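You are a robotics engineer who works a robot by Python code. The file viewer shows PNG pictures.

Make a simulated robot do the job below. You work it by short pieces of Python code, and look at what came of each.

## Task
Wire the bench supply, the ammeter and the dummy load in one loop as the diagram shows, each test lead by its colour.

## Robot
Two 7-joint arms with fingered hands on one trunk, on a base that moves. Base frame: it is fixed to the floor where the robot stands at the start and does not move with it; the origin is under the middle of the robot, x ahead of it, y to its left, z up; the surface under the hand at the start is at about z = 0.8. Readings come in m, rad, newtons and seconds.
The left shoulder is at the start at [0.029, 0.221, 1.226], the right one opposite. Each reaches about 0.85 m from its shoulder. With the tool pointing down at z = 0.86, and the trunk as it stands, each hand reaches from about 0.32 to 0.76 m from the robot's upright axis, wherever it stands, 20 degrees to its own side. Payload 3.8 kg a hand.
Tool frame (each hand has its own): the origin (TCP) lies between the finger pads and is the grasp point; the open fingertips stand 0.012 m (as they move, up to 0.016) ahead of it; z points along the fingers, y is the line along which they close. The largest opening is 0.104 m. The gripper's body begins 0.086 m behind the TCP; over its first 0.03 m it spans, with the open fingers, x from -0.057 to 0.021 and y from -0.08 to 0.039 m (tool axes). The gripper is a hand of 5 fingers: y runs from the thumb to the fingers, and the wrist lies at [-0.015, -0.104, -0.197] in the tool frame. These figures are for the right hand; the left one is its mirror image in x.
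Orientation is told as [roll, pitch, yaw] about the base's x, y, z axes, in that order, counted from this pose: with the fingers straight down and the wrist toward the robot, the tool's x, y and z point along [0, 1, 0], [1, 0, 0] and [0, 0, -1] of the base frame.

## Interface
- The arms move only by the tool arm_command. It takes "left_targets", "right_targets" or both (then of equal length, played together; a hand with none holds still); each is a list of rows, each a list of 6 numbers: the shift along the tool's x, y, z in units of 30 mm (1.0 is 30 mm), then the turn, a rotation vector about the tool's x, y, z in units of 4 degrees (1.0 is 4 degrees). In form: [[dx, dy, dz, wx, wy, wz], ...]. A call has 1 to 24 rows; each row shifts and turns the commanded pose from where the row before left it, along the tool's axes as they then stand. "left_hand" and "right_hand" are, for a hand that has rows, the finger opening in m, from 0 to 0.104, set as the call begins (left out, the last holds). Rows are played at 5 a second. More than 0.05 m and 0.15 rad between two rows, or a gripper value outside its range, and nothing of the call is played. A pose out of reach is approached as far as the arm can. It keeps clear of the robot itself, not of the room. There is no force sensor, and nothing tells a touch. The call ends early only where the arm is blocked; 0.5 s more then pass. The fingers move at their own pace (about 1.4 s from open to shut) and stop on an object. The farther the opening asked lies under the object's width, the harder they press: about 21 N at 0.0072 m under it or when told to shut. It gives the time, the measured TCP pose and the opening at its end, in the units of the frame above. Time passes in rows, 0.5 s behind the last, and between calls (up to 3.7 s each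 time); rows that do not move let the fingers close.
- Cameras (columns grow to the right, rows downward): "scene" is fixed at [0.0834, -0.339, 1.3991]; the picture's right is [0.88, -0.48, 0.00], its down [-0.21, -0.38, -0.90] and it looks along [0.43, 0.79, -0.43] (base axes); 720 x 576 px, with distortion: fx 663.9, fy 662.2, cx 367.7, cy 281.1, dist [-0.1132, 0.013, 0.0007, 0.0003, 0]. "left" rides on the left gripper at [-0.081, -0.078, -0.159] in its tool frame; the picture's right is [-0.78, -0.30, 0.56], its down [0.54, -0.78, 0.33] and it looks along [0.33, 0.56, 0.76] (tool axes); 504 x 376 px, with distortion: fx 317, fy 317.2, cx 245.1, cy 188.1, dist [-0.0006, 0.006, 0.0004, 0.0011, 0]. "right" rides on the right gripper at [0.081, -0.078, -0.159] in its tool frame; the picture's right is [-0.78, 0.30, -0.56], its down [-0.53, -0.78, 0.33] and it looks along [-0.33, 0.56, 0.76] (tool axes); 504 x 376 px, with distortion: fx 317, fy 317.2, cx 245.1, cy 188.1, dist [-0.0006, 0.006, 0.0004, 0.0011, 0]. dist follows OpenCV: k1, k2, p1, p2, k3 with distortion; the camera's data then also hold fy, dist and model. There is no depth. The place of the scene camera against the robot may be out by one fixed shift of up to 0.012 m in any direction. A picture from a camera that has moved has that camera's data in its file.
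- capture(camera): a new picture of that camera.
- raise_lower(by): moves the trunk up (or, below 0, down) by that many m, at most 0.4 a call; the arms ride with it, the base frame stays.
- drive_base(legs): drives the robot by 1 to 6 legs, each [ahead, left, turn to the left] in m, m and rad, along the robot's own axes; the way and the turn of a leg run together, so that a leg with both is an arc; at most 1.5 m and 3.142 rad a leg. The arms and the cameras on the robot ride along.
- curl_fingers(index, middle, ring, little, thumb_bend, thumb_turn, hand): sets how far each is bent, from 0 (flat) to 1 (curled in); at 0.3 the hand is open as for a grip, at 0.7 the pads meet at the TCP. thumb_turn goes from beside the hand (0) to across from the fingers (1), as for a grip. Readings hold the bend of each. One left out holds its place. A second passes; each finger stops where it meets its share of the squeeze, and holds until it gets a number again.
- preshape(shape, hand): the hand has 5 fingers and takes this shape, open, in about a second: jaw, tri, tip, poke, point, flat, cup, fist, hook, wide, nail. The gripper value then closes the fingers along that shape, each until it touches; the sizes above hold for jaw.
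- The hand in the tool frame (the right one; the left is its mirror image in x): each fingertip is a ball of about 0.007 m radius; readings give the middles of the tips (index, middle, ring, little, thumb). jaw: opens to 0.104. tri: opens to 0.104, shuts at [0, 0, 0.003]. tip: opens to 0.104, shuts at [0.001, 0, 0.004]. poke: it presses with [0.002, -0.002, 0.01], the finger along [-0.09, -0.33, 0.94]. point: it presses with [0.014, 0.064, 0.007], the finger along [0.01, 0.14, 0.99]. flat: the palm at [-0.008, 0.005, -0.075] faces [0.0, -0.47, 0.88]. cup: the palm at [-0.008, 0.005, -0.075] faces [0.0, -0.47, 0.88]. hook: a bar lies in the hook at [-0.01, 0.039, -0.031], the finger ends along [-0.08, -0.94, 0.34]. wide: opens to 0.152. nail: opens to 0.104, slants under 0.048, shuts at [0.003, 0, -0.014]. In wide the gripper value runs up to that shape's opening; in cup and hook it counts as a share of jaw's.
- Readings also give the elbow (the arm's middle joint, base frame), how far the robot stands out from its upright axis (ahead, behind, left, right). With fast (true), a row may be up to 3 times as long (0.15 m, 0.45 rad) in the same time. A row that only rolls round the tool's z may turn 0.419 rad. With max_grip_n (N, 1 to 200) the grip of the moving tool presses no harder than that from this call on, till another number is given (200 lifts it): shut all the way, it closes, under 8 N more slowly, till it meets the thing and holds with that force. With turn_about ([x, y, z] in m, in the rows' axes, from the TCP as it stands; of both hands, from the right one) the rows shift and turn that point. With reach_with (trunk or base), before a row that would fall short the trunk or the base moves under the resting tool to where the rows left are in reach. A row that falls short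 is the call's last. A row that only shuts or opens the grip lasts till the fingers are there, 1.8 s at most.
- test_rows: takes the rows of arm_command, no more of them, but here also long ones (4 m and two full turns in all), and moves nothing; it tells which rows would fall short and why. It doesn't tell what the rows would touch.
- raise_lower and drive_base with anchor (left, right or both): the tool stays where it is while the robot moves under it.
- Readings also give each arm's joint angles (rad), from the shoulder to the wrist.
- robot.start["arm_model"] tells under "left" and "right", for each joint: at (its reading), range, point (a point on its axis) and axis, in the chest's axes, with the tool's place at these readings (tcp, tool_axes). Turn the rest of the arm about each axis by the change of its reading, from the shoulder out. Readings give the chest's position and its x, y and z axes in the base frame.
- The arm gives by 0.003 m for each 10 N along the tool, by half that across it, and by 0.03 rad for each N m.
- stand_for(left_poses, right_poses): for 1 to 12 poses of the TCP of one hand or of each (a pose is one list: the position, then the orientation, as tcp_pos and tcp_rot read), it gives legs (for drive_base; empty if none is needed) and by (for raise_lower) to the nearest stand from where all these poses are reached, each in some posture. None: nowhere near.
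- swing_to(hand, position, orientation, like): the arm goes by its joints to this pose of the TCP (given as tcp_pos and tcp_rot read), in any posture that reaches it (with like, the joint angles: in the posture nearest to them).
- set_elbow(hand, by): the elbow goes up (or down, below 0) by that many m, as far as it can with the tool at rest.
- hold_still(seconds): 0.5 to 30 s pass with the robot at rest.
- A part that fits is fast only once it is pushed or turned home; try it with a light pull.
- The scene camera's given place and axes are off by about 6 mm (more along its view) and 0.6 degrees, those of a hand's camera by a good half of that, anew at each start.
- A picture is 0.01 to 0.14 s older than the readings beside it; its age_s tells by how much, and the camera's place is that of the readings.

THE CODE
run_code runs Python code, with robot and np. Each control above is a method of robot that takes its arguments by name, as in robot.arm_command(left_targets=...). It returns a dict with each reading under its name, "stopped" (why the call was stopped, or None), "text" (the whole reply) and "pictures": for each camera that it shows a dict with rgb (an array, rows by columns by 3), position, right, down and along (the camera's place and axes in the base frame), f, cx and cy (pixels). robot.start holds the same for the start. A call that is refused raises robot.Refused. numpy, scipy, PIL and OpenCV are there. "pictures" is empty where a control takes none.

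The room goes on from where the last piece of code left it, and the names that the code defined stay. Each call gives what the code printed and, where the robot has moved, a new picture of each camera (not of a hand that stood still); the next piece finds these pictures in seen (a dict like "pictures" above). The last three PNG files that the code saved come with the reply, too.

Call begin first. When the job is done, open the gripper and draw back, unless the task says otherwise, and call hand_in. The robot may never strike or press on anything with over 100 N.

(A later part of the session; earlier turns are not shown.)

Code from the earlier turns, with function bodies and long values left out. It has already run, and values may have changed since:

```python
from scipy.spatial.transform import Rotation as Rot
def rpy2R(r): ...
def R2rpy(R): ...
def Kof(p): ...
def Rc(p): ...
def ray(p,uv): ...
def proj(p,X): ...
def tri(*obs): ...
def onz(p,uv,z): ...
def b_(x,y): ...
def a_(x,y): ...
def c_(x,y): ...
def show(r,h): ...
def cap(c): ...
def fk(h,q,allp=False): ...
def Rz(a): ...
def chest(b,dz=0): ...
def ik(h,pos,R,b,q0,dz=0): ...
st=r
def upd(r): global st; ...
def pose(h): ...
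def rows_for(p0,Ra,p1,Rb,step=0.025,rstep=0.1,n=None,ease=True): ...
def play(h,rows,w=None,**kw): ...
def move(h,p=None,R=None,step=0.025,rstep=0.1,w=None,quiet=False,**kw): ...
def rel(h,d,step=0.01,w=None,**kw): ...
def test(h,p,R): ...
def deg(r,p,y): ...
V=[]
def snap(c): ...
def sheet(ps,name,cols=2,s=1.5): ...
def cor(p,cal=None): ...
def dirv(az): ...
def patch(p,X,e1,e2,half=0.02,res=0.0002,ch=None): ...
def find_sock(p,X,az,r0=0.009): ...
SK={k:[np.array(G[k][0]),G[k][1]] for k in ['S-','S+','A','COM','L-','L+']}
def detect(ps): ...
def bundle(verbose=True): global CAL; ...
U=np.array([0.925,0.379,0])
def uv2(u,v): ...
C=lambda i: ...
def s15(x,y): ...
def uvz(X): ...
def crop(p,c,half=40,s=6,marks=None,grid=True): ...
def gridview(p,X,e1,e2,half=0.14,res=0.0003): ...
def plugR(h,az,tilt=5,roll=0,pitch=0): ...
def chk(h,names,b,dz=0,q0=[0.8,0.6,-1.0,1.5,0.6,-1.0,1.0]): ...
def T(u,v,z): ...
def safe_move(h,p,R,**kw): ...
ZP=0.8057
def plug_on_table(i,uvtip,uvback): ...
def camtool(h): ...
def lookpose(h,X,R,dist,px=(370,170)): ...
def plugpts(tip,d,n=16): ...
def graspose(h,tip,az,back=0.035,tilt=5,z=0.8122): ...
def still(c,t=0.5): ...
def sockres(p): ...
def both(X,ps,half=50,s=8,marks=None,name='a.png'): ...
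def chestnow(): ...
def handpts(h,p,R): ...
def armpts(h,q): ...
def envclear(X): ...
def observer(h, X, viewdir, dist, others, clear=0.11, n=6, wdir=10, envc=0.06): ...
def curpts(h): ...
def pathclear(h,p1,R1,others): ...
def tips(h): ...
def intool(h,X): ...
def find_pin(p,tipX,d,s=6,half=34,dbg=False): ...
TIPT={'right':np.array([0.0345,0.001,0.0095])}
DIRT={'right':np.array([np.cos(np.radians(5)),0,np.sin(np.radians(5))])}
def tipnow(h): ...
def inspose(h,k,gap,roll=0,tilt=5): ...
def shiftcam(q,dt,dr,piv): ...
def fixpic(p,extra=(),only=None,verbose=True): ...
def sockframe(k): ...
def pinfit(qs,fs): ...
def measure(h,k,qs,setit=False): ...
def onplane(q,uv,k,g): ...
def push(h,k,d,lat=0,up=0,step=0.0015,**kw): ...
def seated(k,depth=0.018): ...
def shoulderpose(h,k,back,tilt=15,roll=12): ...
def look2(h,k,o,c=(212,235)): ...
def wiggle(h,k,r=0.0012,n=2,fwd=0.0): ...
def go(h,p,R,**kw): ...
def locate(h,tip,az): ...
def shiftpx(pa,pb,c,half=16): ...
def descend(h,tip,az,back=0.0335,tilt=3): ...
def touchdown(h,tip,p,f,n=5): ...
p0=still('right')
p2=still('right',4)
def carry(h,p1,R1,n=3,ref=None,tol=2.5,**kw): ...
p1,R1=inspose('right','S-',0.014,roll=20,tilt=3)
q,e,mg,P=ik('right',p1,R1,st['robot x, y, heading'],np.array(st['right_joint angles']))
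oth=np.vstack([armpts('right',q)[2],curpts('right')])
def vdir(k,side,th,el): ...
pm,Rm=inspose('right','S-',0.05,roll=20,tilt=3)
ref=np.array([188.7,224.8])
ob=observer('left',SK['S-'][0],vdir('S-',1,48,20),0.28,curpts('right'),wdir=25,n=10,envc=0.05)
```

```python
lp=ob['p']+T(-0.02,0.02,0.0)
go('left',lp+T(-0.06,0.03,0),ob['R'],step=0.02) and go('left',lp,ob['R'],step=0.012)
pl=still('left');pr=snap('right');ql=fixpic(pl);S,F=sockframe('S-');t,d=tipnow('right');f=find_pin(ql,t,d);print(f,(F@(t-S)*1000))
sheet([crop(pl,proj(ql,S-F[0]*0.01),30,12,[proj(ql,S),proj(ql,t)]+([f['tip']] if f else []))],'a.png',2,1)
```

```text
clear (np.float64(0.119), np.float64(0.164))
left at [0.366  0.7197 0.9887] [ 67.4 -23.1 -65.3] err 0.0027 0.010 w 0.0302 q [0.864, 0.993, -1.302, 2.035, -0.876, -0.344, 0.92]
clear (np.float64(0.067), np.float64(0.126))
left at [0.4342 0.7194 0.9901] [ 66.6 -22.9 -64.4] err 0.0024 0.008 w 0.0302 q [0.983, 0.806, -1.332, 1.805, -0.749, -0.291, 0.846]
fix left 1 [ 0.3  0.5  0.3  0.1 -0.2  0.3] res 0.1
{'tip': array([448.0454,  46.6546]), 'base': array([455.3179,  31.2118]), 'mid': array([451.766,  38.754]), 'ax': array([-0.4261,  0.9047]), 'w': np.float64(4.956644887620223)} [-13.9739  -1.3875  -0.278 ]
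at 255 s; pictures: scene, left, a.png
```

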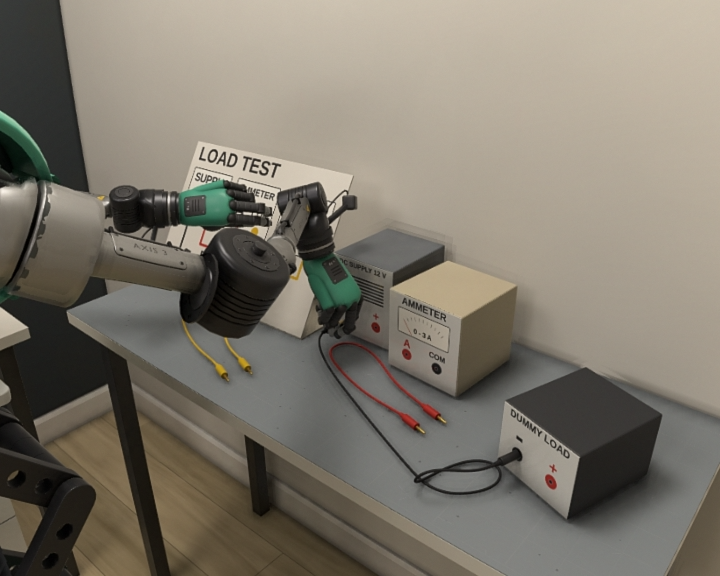

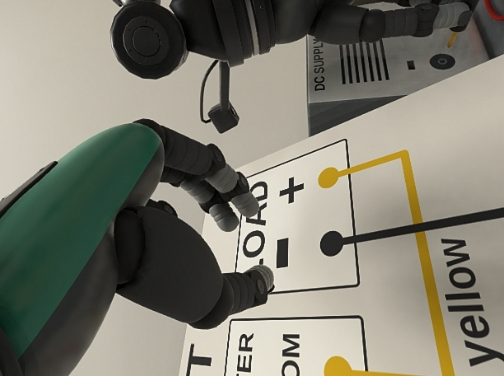

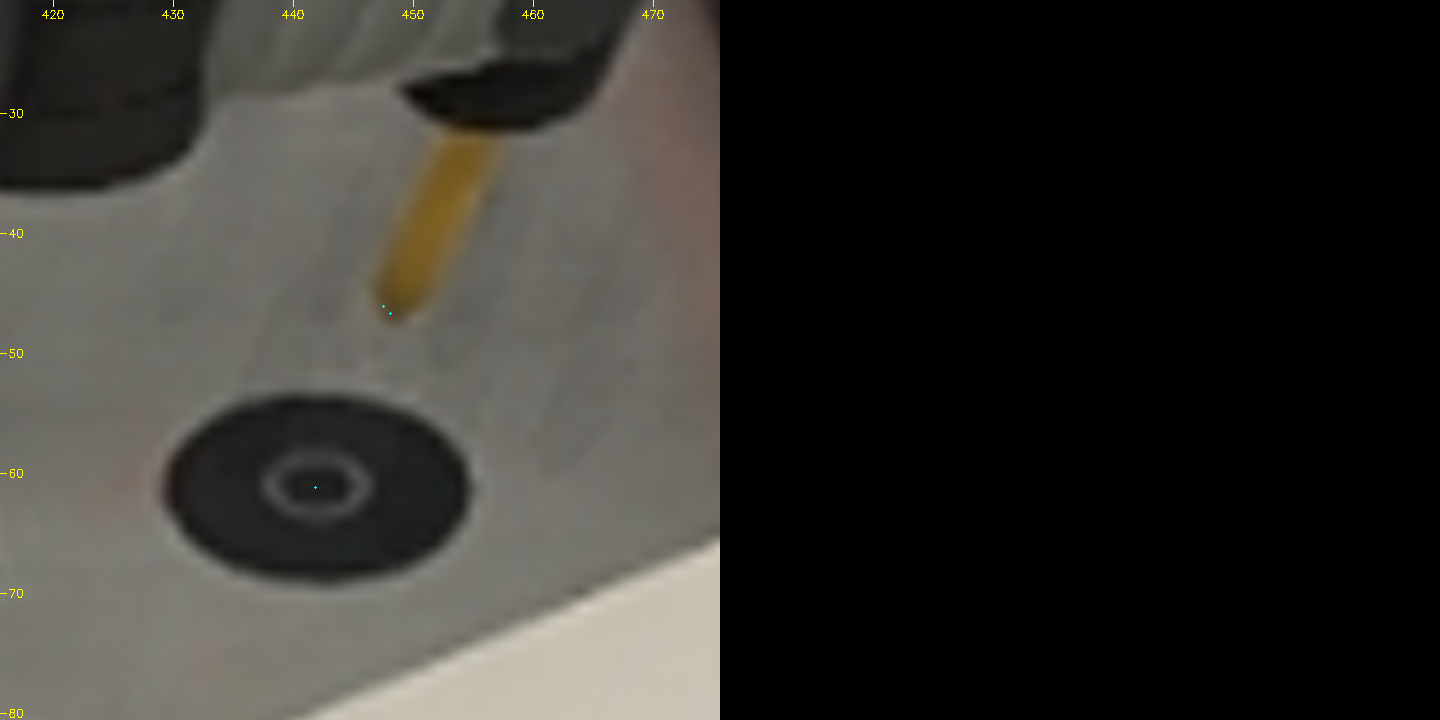

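```python
def measure2(h,k,qo,fown,verbose=True):
    p=snap(h);q=cor(p);t,d0=tipnow(h);f=find_pin(qo,t,d0);X,d,e=pinfit([qo,q],[f,fown]);d*=np.sign(d@d0)
    S,F=sockframe(k);o=F@(X-S)*1000;dd=F@d
    print('tip mm (fwd,left,up)',o.round(2),'dir yaw %.1f pitch %.1f'%(np.degrees(np.arctan2(dd[1],dd[0])),np.degrees(np.arcsin(dd[2]))),'ray miss',(e*1000).round(2),'tool',intool(h,X))
    return o/1000,dd,f
own=[v for v in V if v['cam']=='right'][-3];fown=find_pin(own,own['tcp']+own['R']@TIPT['right'],own['R']@DIRT['right']);print(fown)
o,dd,f=measure2('right','S-',ql,fown)
for uv in [(340,8),(250,185),(166,345)]: print((F@(onz(cor(pr),uv,0.952)-S)*1000).round(1))
push('right','S-',-0.003-o[0],-o[1],-o[2],step=0.003)
pl=still('left');ql=fixpic(pl);o,dd,f=measure2('right','S-',ql,fown)
def enh(im,g=0.6): return (255*(im/255.)**g).astype(np.uint8)
sheet([enh(crop(pl,proj(ql,S),20,18,[proj(ql,S),f['tip']]))],'a.png',1,1)
```

```text
{'tip': array([188.1165, 224.6405]), 'base': array([215.1065, 240.6362]), 'mid': array([201.4839, 232.5627]), 'ax': array([-0.8603, -0.5098]), 'w': np.float64(6.707068939876175)}
tip mm (fwd,left,up) [-15.28   0.6    0.09] dir yaw -0.7 pitch 2.7 ray miss [0.22 0.22] tool [ 0.0322 -0.0012  0.0083]
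[ -0.2 -66.6 112. ]
[ -1.4  -5.9 112. ]
[ -1.6  34.  112. ]
moved (fwd,left,up) mm [12.7 -1.  -1.2] tip by reading [-1.3 -2.4 -1.5] w 0.0063 [0.0077, 0.009, 0.0036] [0.0007, -0.0117, 0.0028]
fix left 1 [ 0.3  0.5  0.3  0.1 -0.2  0.3] res 0.1
tip mm (fwd,left,up) [-2.31  0.42 -1.21] dir yaw -0.6 pitch 3.9 ray miss [0.01 0.01] tool [ 0.0327 -0.0022  0.0085]
at 258 s; pictures: scene, right, a.png
```

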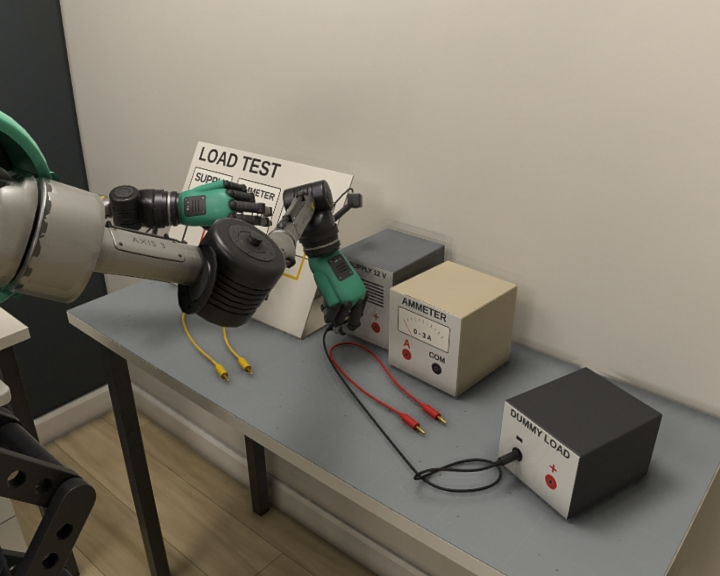

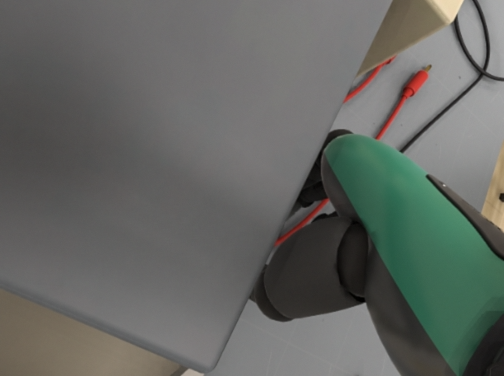

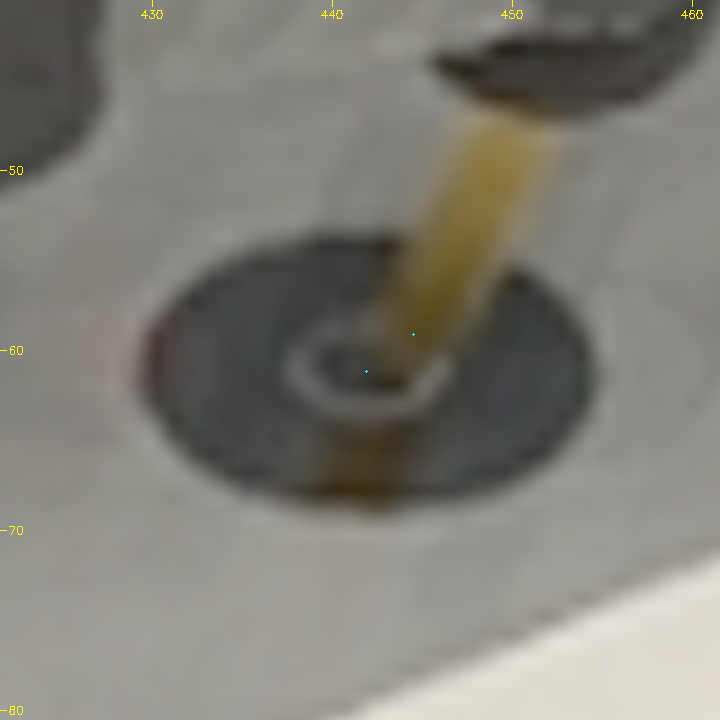

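```python
def adjust(h,k,d=(0,0,0),yaw=0,pitch=0,piv=None,n=3):
    S,F=sockframe(k);p0,Ra=pose(h);piv=tipnow(h)[0] if piv is None else piv
    Q=Rot.from_rotvec(np.radians(yaw)*F[2]-np.radians(pitch)*F[1]).as_matrix()
    play(h,rows_for(p0,Ra,piv+Q@(p0-piv)+F.T@np.array(d),Q@Ra,n=n))
adjust('right','S-',(-0.001,0,0.0012),pitch=-2.5,yaw=0.5)
pl=still('left');ql=fixpic(pl);o,dd,f=measure2('right','S-',ql,fown);show(st,'right')
sheet([enh(crop(pl,proj(ql,S),20,18,[proj(ql,S),f['tip'],proj(ql,S-F[0]*0.01),proj(ql,S-F[0]*0.005),proj(ql,S-F[0]*0.015)]))],'a.png',1,1)
```

```text
fix left 1 [ 0.4  0.6  0.3  0.1 -0.3  0.3] res 0.1
Traceback (most recent call last):
  File "code56", line 7, in <module>
    pl=still('left');ql=fixpic(pl);o,dd,f=measure2('right','S-',ql,fown);show(st,'right')
                                          ~~~~~~~~^^^^^^^^^^^^^^^^^^^^^^
  File "code55", line 3, in measure2
    p=snap(h);q=cor(p);t,d0=tipnow(h);f=find_pin(qo,t,d0);X,d,e=pinfit([qo,q],[f,fown]);d*=np.sign(d@d0)
                                                                ~~~~~~^^^^^^^^^^^^^^^^^
  File "code34", line 20, in pinfit
    X,e=tri(*[(q,f['tip']) for q,f in zip(qs,fs)])
                 ~^^^^^^^
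TypeError: 'NoneType' object is not subscriptable
at 259 s; pictures: scene, right
```

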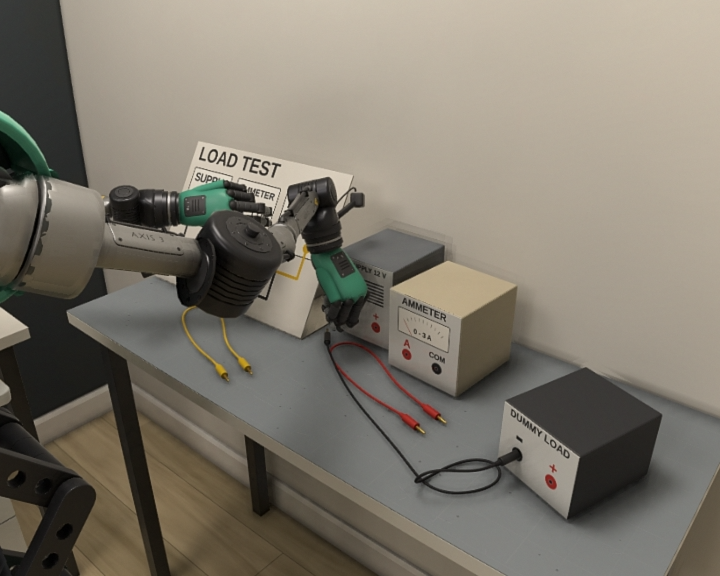

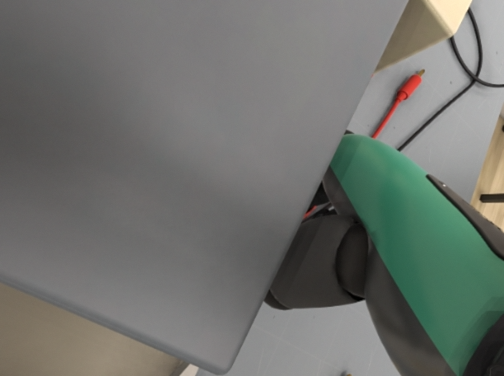

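```python
show(st,'right')
ids=[v['id'] for v in V if v['cam']=='right'][-12:]
push('right','S-',-0.07,up=0.02,step=0.012)
go('left',lp+T(-0.10,0.06,0),ob['R'],step=0.02)
p1=pose('right')[0];safe_move('right',T(0.60,0.30,0.88),plugR('right',50,15,0))
pr=still('right');ps_=snap('scene');sockres(pr);sockres(ps_)
sheet([crop(V[i],(228,240),42,5) for i in ids[:9]],'b.png',5,1)
sheet([pr],'a.png',1,2.5)
```

```text
259.4 None right [0.5065, 0.5536, 0.8475] [0.008, 0.344, -1.173] 0.0 tri [0.7, 0.71, 0.95, 0.96, 0.7, 1.0]
   tips [[0.0088, 0.0047, 0.0046], [-0.0089, 0.0042, 0.0042], [-0.0252, -0.0074, -0.0561], [-0.0356, -0.0078, -0.0623], [-0.0005, -0.0072, 0.0035]]
moved (fwd,left,up) mm [-69.2  -1.9  20.7] tip by reading [-72.5  -3.   20.7] w 0.0 [0.0072, 0.003, 0.0041] [0.0004, -0.0041, 0.002]
clear (np.float64(0.065), np.float64(0.137))
left at [0.3183 0.7329 0.9884] [ 67.3 -23.3 -64.6] err 0.0021 0.008 w 0.0302 q [0.744, 1.152, -1.253, 2.178, -1.019, -0.375, 1.04]
right at [0.4408 0.5038 0.8813] [ 15.    0.1 -39.9] err 0.0018 0.002 w 0.0 q [0.997, 0.66, -1.272, 1.808, 0.389, -1.735, 2.196]
right S- [1.68 1.17]
right S+ [1.23 0.99]
right A [0.9  0.67]
right COM [0.8  0.57]
right L- [0.19 0.09]
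scene S- [0.11 0.03]
scene S+ [-0.03  0.03]
scene A [-0.05 -0.08]
scene COM [-0.09 -0.1 ]
scene L- [-0.06 -0.03]
scene L+ [ 0.05 -0.03]
at 265 s; pictures: scene, right, left, a.png
```

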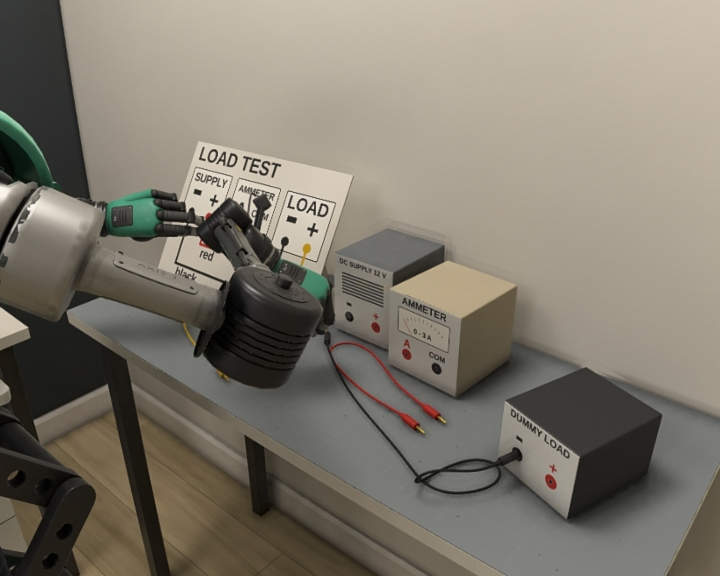

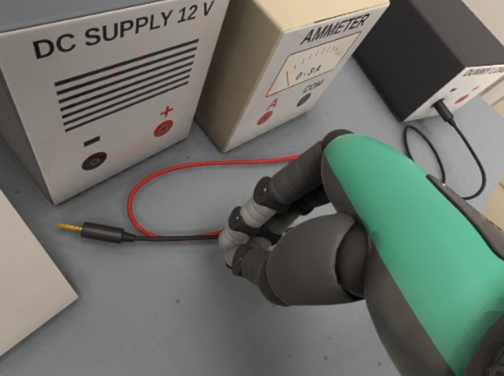

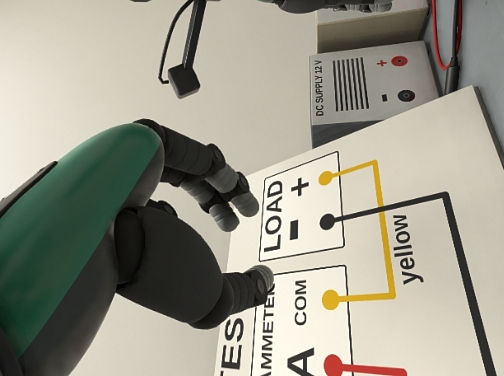

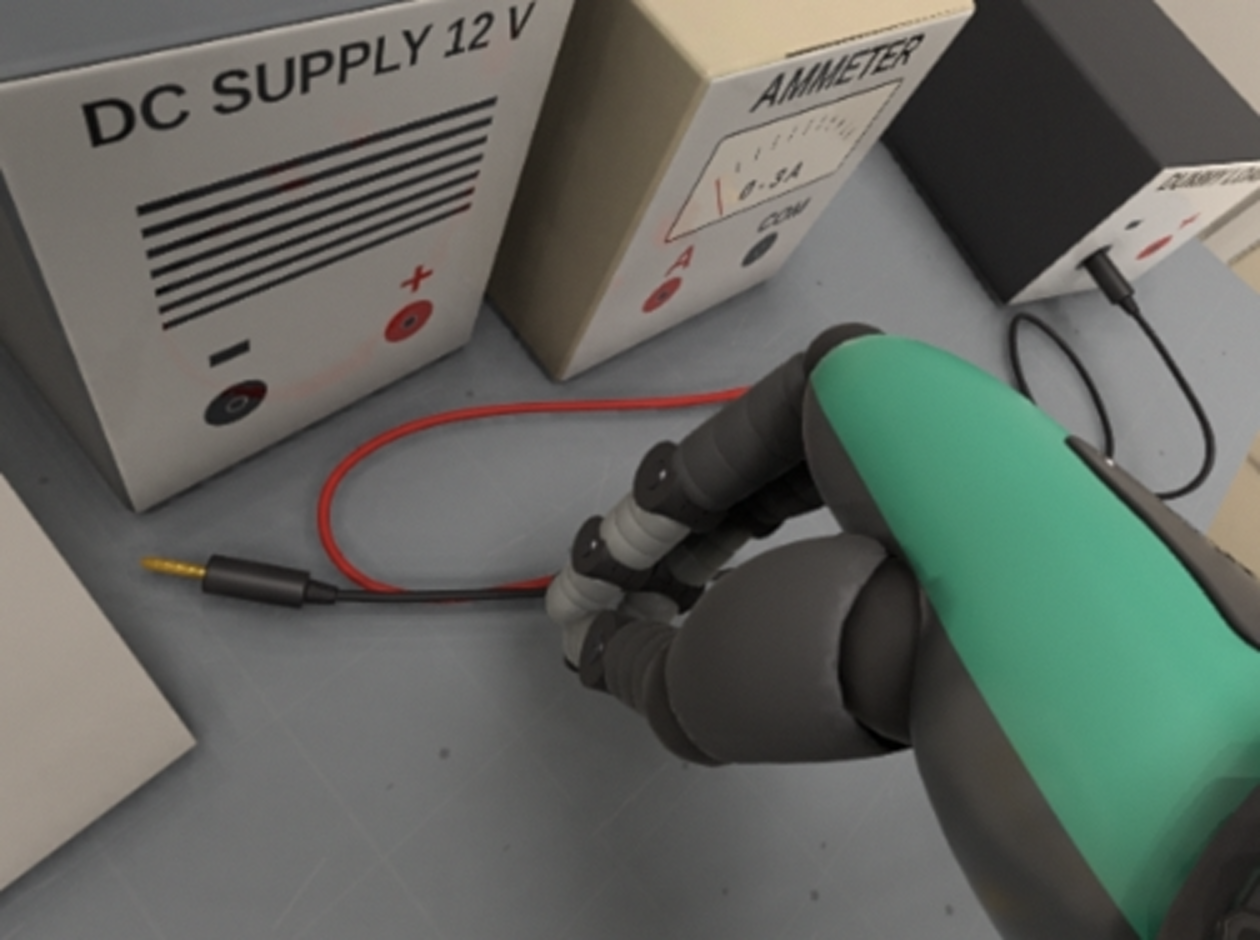

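```python
qr=fixpic(pr);t=onz(qr,(55.8,224.7),ZP);b_2=onz(qr,(121.5,235.3),ZP);d=t-b_2;az=np.degrees(np.arctan2(d[1],d[0]));tip=t;print(uvz(t),uvz(b_2),az,np.linalg.norm(d))
for uv in [(129,200),(133,220),(145,232),(160,236)]: print('red',uvz(onz(qr,uv,0.802)))
def fingerhull(h,p,R,w=0.02):
    m=1 if h=='right' else -1;o=(w-0.011)/2
    L=[[0,0.013+o,0.004,0.0075],[0.002,0.025+o,-0.012,0.009],[0.006,0.036+o*0.6,-0.035,0.010],[0.010,0.03,-0.08,0.012],[-0.01,0.03,-0.03,0.010],[-0.028,0.036,-0.036,0.01],[-0.045,0.036,-0.046,0.01],
       [0,-0.014-o,0.003,0.008],[0,-0.024-o,-0.016,0.009],[0.002,-0.032-o*0.5,-0.05,0.011],[0.006,-0.028,-0.085,0.017],[-0.015,-0.05,-0.135,0.035],[0.088,-0.087,-0.178,0.022],[0.05,-0.08,-0.168,0.008]]
    L=np.array(L);L[:,0]*=m;return p+L[:,:3]@R.T,L[:,3]
def hullclear(h,p,R,w=0.02):
    P,r_=fingerhull(h,p,R,w);out=[]
    for X,rr in zip(P,r_):
        Y=X.copy();u,v,z=uvz(Y);ds=(0.649+(z-0.803)*0.57-u)*0.87;d=[np.linalg.norm([max(ds,0),max(0.38-v,0)])]
        for k,top in (('S-',0.952),('A',0.944),('L-',0.905)):
            S,F=sockframe(k);l=F@(Y-S);d.append(np.linalg.norm([max(-l[0],0),max(l[1]-0.038,0,-0.098-l[1]),max(z-top,0)]))
        out.append(min(d)-rr)
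    return (np.array(out)*1000).round(0),((P[:,2]-r_-0.8)*1000).round(0)
for tilt in (20,30):
    R=plugR('right',az,tilt,0);c=tip-dirv(az)*0.038;c[2]=0.8078;p=c-R@np.array([0,0,0.0035]);print(tilt,*hullclear('right',p,R),test('right',p,R)[:60])
```

```text
fix right 5 [ 0.8  1.1  0.2  0.  -0.1 -0.7] res 0.8
[0.7014 0.3635 0.8057] [0.6681 0.3325 0.8057] 65.19822965946854 0.04545658253187263
red [0.6909 0.3102 0.802 ]
red [0.6746 0.3177 0.802 ]
red [0.661  0.3163 0.802 ]
red [0.6513 0.309  0.802 ]
20 [ 22.  15.  11.  23.  27.  36.  51.  21.  19.  36.  51.  86.  94. 105.] [ -0.  14.  36.  78.  26.  25.  29.   0.  17.  48.  76.  98. 186. 178.] every row is in reach
right fingertips at the last pose, as 
30 [ 22.  17.  16.  34.  30.  39.  54.  21.  22.  42.  62.  99. 107. 123.] [ -0.  13.  34.  73.  22.  18.  18.   0.  16.  44.  70.  85. 187. 173.] every row is in reach
right fingertips at the last pose, as
at 265 s; pictures: scene
```

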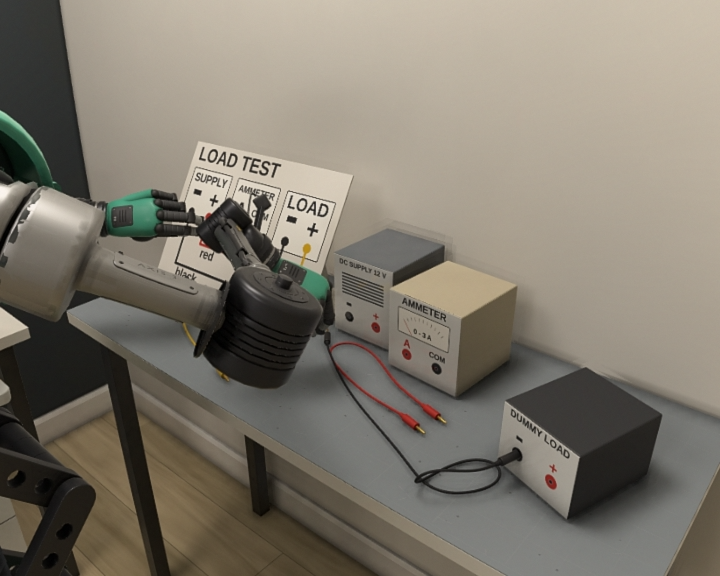

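```python
upd(robot.preshape(shape='tip',hand='right'));play('right',[[0]*6]*5,0.021)
R=plugR('right',az,30,0);c=tip-dirv(az)*0.034;c[2]=0.8085;p=c-R@np.array([0,0,0.0035]);print(hullclear('right',p,R))
safe_move('right',p+[0,0,0.03]-U*0.01,R,step=0.015) and move('right',p+[0,0,0.010],R,step=0.008)
tip,az,pp_,f=locate('right',tip,az)
c=tip-dirv(az)*0.034;c[2]=0.8078;p=c-R@np.array([0,0,0.0035])
rel('right',p-pose('right')[0],step=0.003)
tip,az,pp_,f=locate('right',tip,az);print(tips('right')[[0,4]])
sheet([crop(pp_,(225,240),60,7)],'a.png',1,1)
```

```text
(array([ 19.,  14.,  13.,  31.,  27.,  37.,  51.,  18.,  18.,  39.,  58.,  96., 105., 120.]), array([  1.,  14.,  35.,  74.,  23.,  19.,  19.,   1.,  16.,  45.,  71.,  86., 188., 174.]))
right at [0.4876 0.5657 0.8413] [ 30.    0.  -24.8] err 0.0007 0.001 w 0.021 q [0.93, 0.637, -1.299, 1.628, 0.199, -1.204, 2.171]
right at [0.4957 0.5707 0.8206] [ 30.    0.  -24.8] err 0.0014 0.001 w 0.021 q [0.932, 0.599, -1.325, 1.536, 0.187, -1.147, 2.187]
tip [0.512  0.6026 0.8057] az 64.4 pin len 0.0179 px [188.3 241.9] tool [0.0232 0.0014 0.0311]
right moved [ 0.0022  0.0002 -0.0081] asked [ 0.0008 -0.0005 -0.0102] w 0.0209
tip [0.5109 0.6016 0.8057] az 63.9 pin len 0.0178 px [188.2 236.7] tool [ 0.025  -0.0011  0.0228]
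[[0.5139 0.567  0.8089]
 [0.4823 0.5808 0.8113]]
at 274 s; pictures: scene, right, a.png
```

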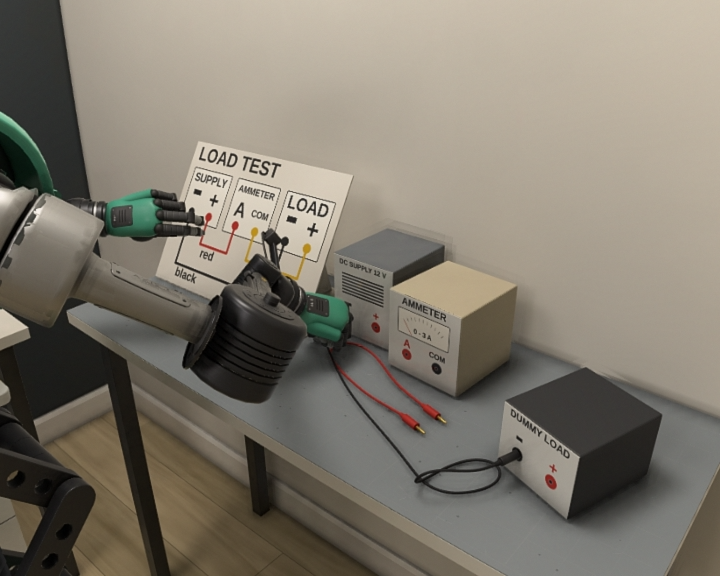

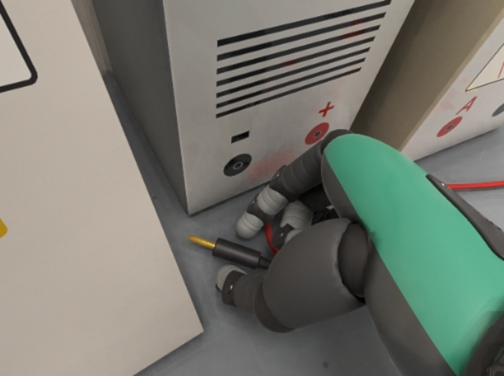

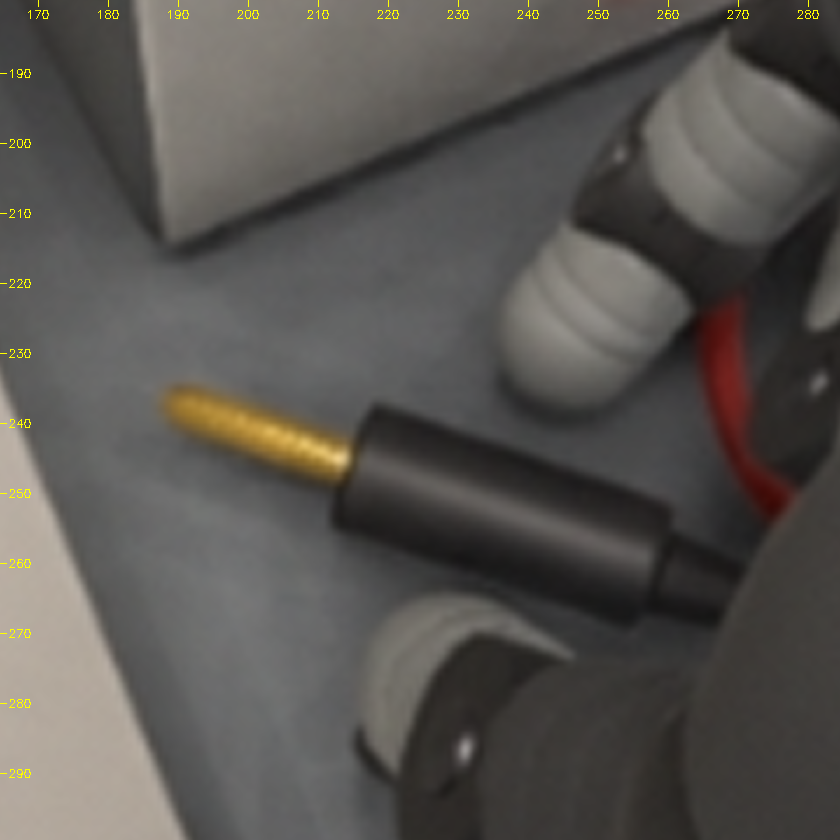

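```python
rel('right',[0,0,-0.0015],step=0.001)
play('right',[[0]*6]*8,0.0,max_grip_n=6);show(st,'right');cs=[crop(snap('right'),(225,240),50,5)]
rel('right',[0,0,0.010],step=0.004);cs.append(crop(snap('right'),(225,240),50,5))
rel('right',T(-0.045,-0.018,0),step=0.012);cs.append(crop(snap('right'),(225,240),50,5))
if st['right_width']>0.004:
    R=plugR('right',80,30,0);p=T(0.58,0.30,0.8085)-R@np.array([0,0,0.0035])
    move('right',p+[0,0,0.008],R,step=0.012,rstep=0.07);cs.append(crop(snap('right'),(225,240),50,5))
    move('right',p,R,step=0.004);play('right',[[0]*6]*4,0.024);rel('right',[0,0,0.04],step=0.01)
sheet(cs,'a.png',4,1)
```

```text
right moved [-0.0002  0.0003  0.0005] asked [ 0.      0.     -0.0015] w 0.0203
277.5 None right [0.4972, 0.5718, 0.8119] [0.529, 0.001, -0.429] 0.0074 tip [0.68, 1.0, 1.0, 1.0, 0.67, 1.0]
   tips [[0.0013, 0.0081, 0.0034], [-0.0073, -0.0015, -0.059], [-0.0244, -0.0044, -0.065], [-0.0365, -0.0052, -0.0697], [0.0009, -0.0117, 0.0034]]
right moved [ 0.0003 -0.0016  0.0063] asked [0.   0.   0.01] w 0.0059
right moved [-0.0352 -0.0346  0.0008] asked [-0.0348 -0.0337  0.    ] w 0.0055
right at [0.4231 0.4987 0.8184] [ 30.2  -0.2 -10. ] err 0.0034 0.005 w 0.0055 q [0.831, 0.983, -1.384, 1.93, 0.136, -0.944, 2.143]
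right at [0.4222 0.4938 0.8124] [ 30.2  -0.2 -10. ] err 0.0020 0.005 w 0.0055 q [0.819, 0.983, -1.386, 1.92, 0.12, -0.93, 2.152]
right moved [0.0009 0.002  0.039 ] asked [0.   0.   0.04] w 0.0226
at 286 s; pictures: scene, right, a.png
```

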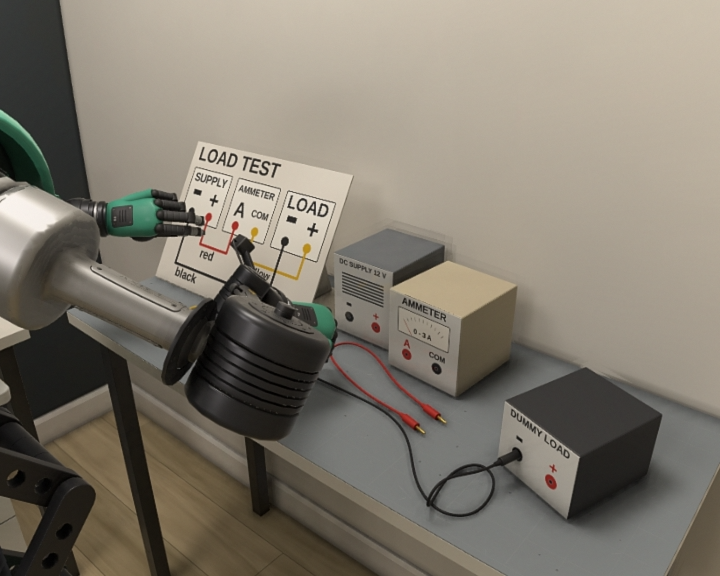

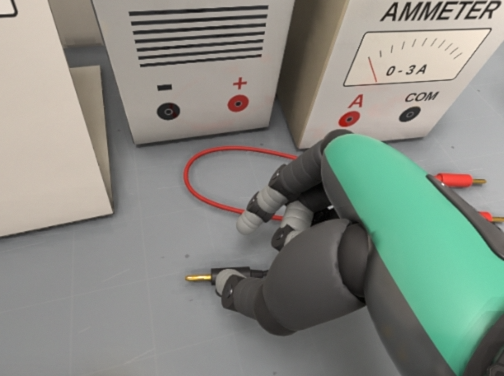

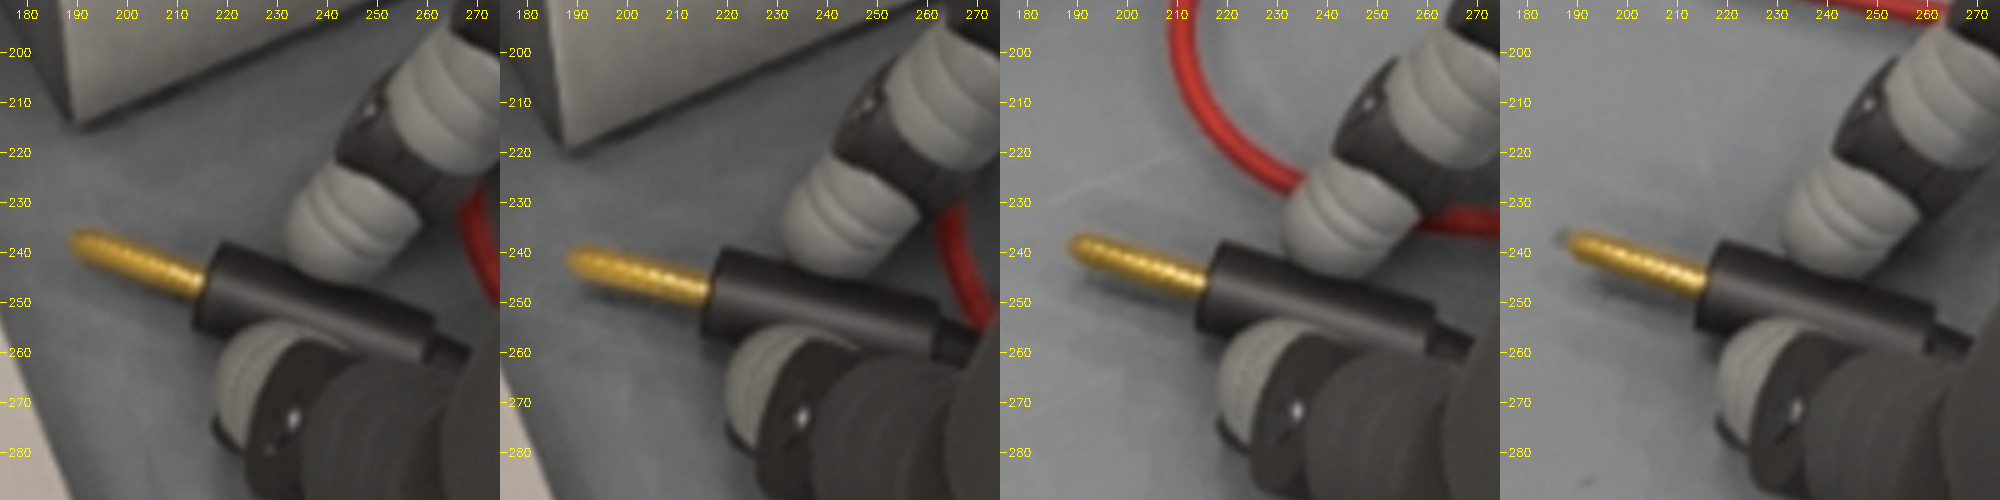

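```python
tip,az,p,f=locate('right',T(0.58,0.30,ZP)+dirv(80)*0.034,80)
print(uvz(tip))
upd(robot.preshape(shape='nail',hand='right'));play('right',[[0]*6]*6,0.022);show(st,'right')
NC=np.array([0.003,-0.0007,-0.0145])
def nailpose(h,tip,az,back=0.034,zc=0.8085,tilt=0):
    R=plugR(h,az,tilt);c=tip-dirv(az)*back;c[2]=zc;return c-R@(NC*[1 if h=='right' else -1,1,1]),R
gp,gR=nailpose('right',tip,az)
safe_move('right',gp+[0,0,0.035],gR,step=0.012,rstep=0.08) and move('right',gp+[0,0,0.012],gR,step=0.008)
ob=observer('left',tip-dirv(az)*0.03,(0.0,0.93,0.36),0.27,curpts('right'),wdir=15,n=8)
print(test('left',ob['p'],ob['R'])[:300],pathclear('left',ob['p'],ob['R'],curpts('right')))
```

```text
tip [0.4147 0.5294 0.8057] az 101.2 pin len 0.0181 px [185.2 278.4] tool [ 0.0041 -0.0146  0.0556]
[0.5842 0.3325 0.8057]
290.6 None right [0.4233, 0.4959, 0.8516] [0.527, -0.003, -0.174] 0.0229 nail [0.72, 0.93, 0.95, 0.96, 0.5, 1.0]
   tips [[0.0027, 0.0193, -0.0138], [-0.0085, -0.0035, -0.0473], [-0.0245, -0.0069, -0.0552], [-0.0371, -0.0082, -0.0614], [0.0021, -0.0189, -0.0156]]
right at [0.421  0.4906 0.8295] [-0.1  0.2 11.2] err 0.0031 0.004 w 0.0229 q [1.08, 0.866, -1.496, 1.876, 0.459, -1.203, 1.447]
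right at [0.4214 0.4949 0.8049] [ 0.   0.1 11.2] err 0.0023 0.002 w 0.0229 q [1.044, 0.834, -1.506, 1.817, 0.417, -1.161, 1.463]
cost 0.17 tcp [0.651 0.381 0.934] rpy [  59.  -29. -111.] cam [0.578 0.558 0.905] D 0.273 px [450. 132.] env 0.060 oth 0.110 dir [-0.    0.93  0.36] q [ 1.11  0.32 -1.34  0.9  -0.34  1.    0.45]
every row is in reach
left fingertips at the last pose, as now bent (base frame): [[0.448, 0.579, 0.935], [0.459, 0.583, 0.948], [0.437, 0.642, 0.974], [0.439, 0.648, 0.985], [0.467, 0.619, 0.921]] (np.float64(0.06), np.float64(0.093))
at 294 s; pictures: scene, right
```

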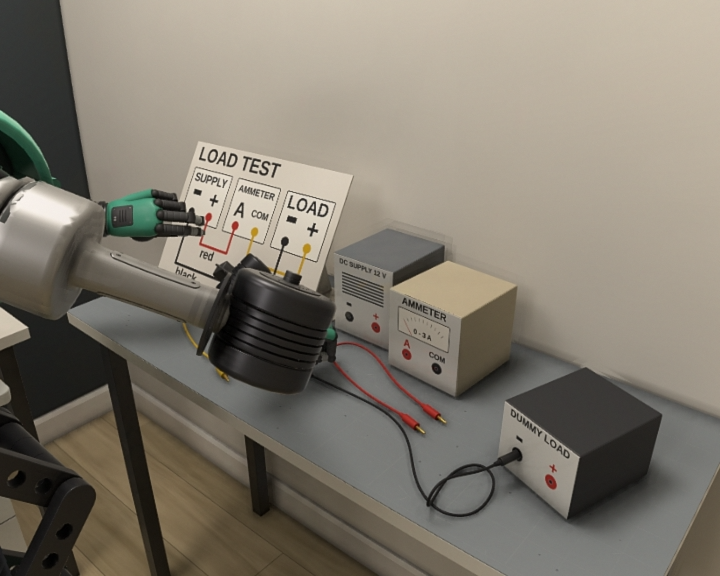

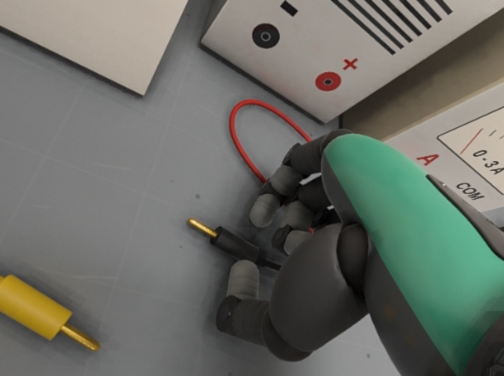

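```python
go('left',ob['p']+T(-0.01,0.04,0.01),ob['R'],step=0.02)
tip,az2,p,f=locate('right',tip,az)
gp,gR=nailpose('right',tip,az);rel('right',gp+[0,0,0.003]-pose('right')[0],step=0.003)
tip,az2,p,f=locate('right',tip,az);pl=snap('left')
both(tip-dirv(az)*0.028,[pl,p],55,7)
```

```text
clear (np.float64(0.074), np.float64(0.101))
left at [0.4326 0.6349 0.9427] [  58.6  -28.8 -110.6] err 0.0024 0.004 w 0.0302 q [0.826, 0.312, -0.749, 1.044, -0.951, 1.155, 0.709]
tip [0.4138 0.5297 0.8057] az 102.2 pin len 0.0189 px [187.8 218.9] tool [ 0.0359 -0.0006 -0.0008]
right moved [ 0.0026 -0.0018 -0.0062] asked [ 0.0004 -0.001  -0.0079] w 0.0229
tip [0.4155 0.5279 0.8057] az 102.4 pin len 0.0191 px [192.4 216.8] tool [ 0.0361 -0.0016 -0.0074]
at 299 s; pictures: scene, right, left, a.png
```

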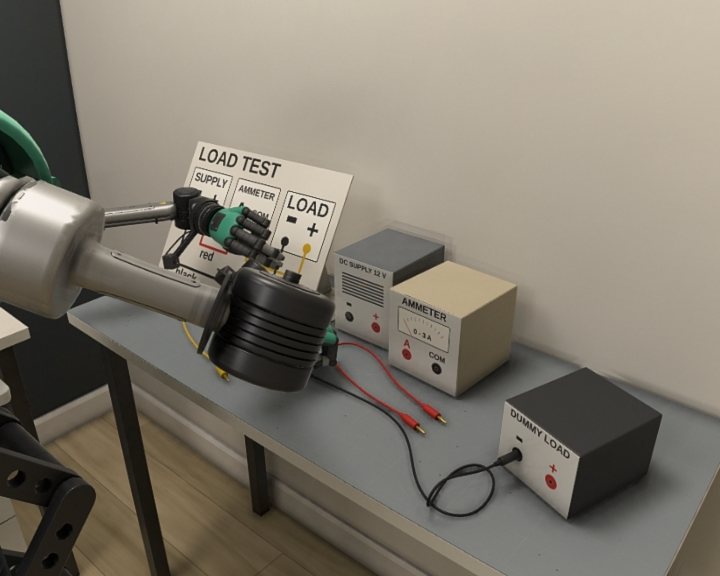

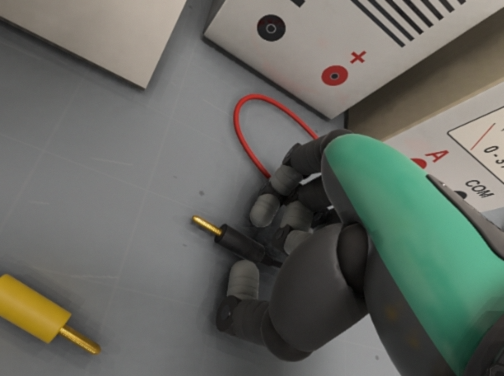

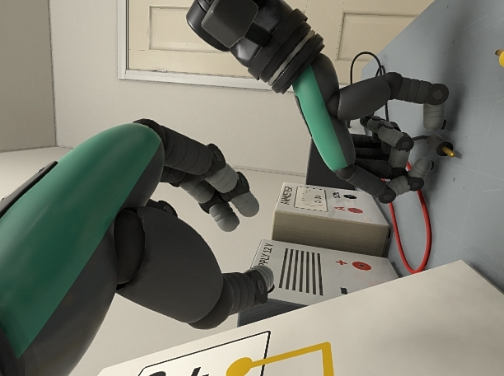

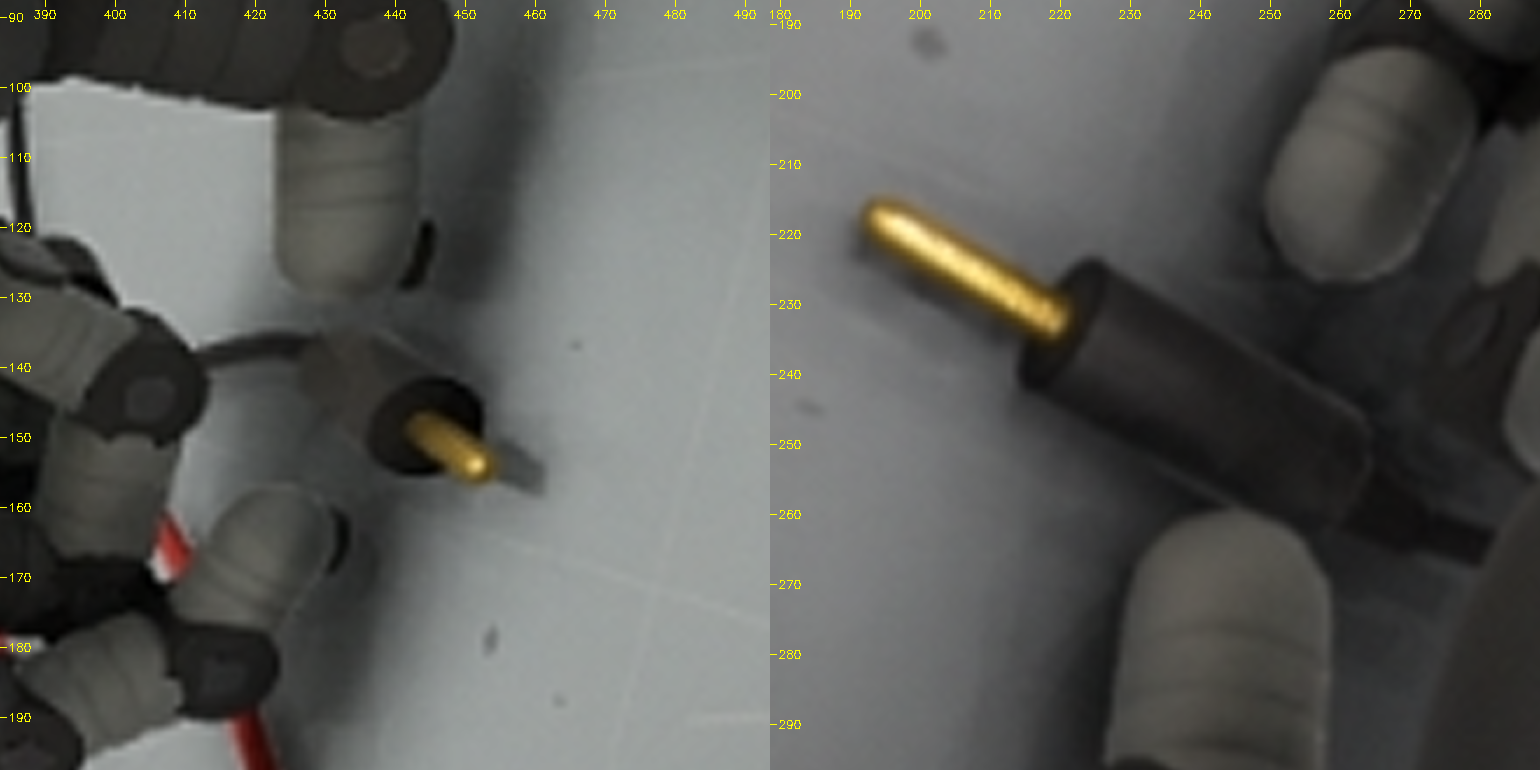

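```python
p=touchdown('right',tip,p,f,n=7)
pl=snap('left');c=tip-dirv(az)*0.028
cs=[crop(q,proj(cor(q),c),45,6) for q in (pl,p)]
play('right',[[0]*6]*8,0.0,max_grip_n=5);p=still('right');pl=snap('left');show(st,'right')
cs+=[crop(q,proj(cor(q),c),45,6) for q in (pl,p)]
rel('right',[0,0,0.016],step=0.008);p=still('right');pl=snap('left');show(st,'right')
cs+=[crop(q,proj(cor(q),c+[0,0,0.015]),45,6) for q in (pl,p)]
sheet(cs[0::2]+cs[1::2],'a.png',3,1)
```

```text
down 1 mm: moved 26.74 [27.45 -3.43] z 0.7974 [-0.0138 -0.0473 -0.0156]
down 1 mm: moved -0.06 [0.47 0.87] z 0.7971 [-0.0138 -0.0473 -0.0156]
down 1 mm: moved 1.29 [ 1.13 -0.47] z 0.7955 [-0.0138 -0.0473 -0.0156]
down 1 mm: moved -0.37 [-0.28  0.21] z 0.7953 [-0.0138 -0.0473 -0.0156]
down 1 mm: moved 0.91 [ 0.81 -0.31] z 0.7936 [-0.0141 -0.0473 -0.0156]
down 1 mm: moved -0.34 [-0.17  0.32] z 0.7941 [-0.0128 -0.0473 -0.0156]
down 1 mm: moved 0.67 [ 0.43 -0.5 ] z 0.7933 [-0.0136 -0.0473 -0.0156]
308.8 None right [0.4231, 0.4931, 0.7933] [0.003, 0.002, 0.196] 0.0082 nail [0.75, 0.99, 1.0, 1.0, 0.5, 1.0]
   tips [[0.002, 0.0097, -0.014], [-0.0088, -0.0028, -0.0571], [-0.0246, -0.0048, -0.0645], [-0.0361, -0.0062, -0.0687], [0.0021, -0.0121, -0.0149]]
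right moved [ 0.0003 -0.0001  0.0145] asked [0.    0.    0.016] w 0.0079
310.2 None right [0.4236, 0.4929, 0.8076] [0.001, 0.003, 0.196] 0.0079 nail [0.74, 0.99, 1.0, 1.0, 0.5, 1.0]
   tips [[0.002, 0.0097, -0.014], [-0.0088, -0.0028, -0.0571], [-0.0246, -0.0048, -0.0645], [-0.0361, -0.0062, -0.0687], [0.0035, -0.0123, -0.0146]]
at 310 s; pictures: scene, right, a.png
```

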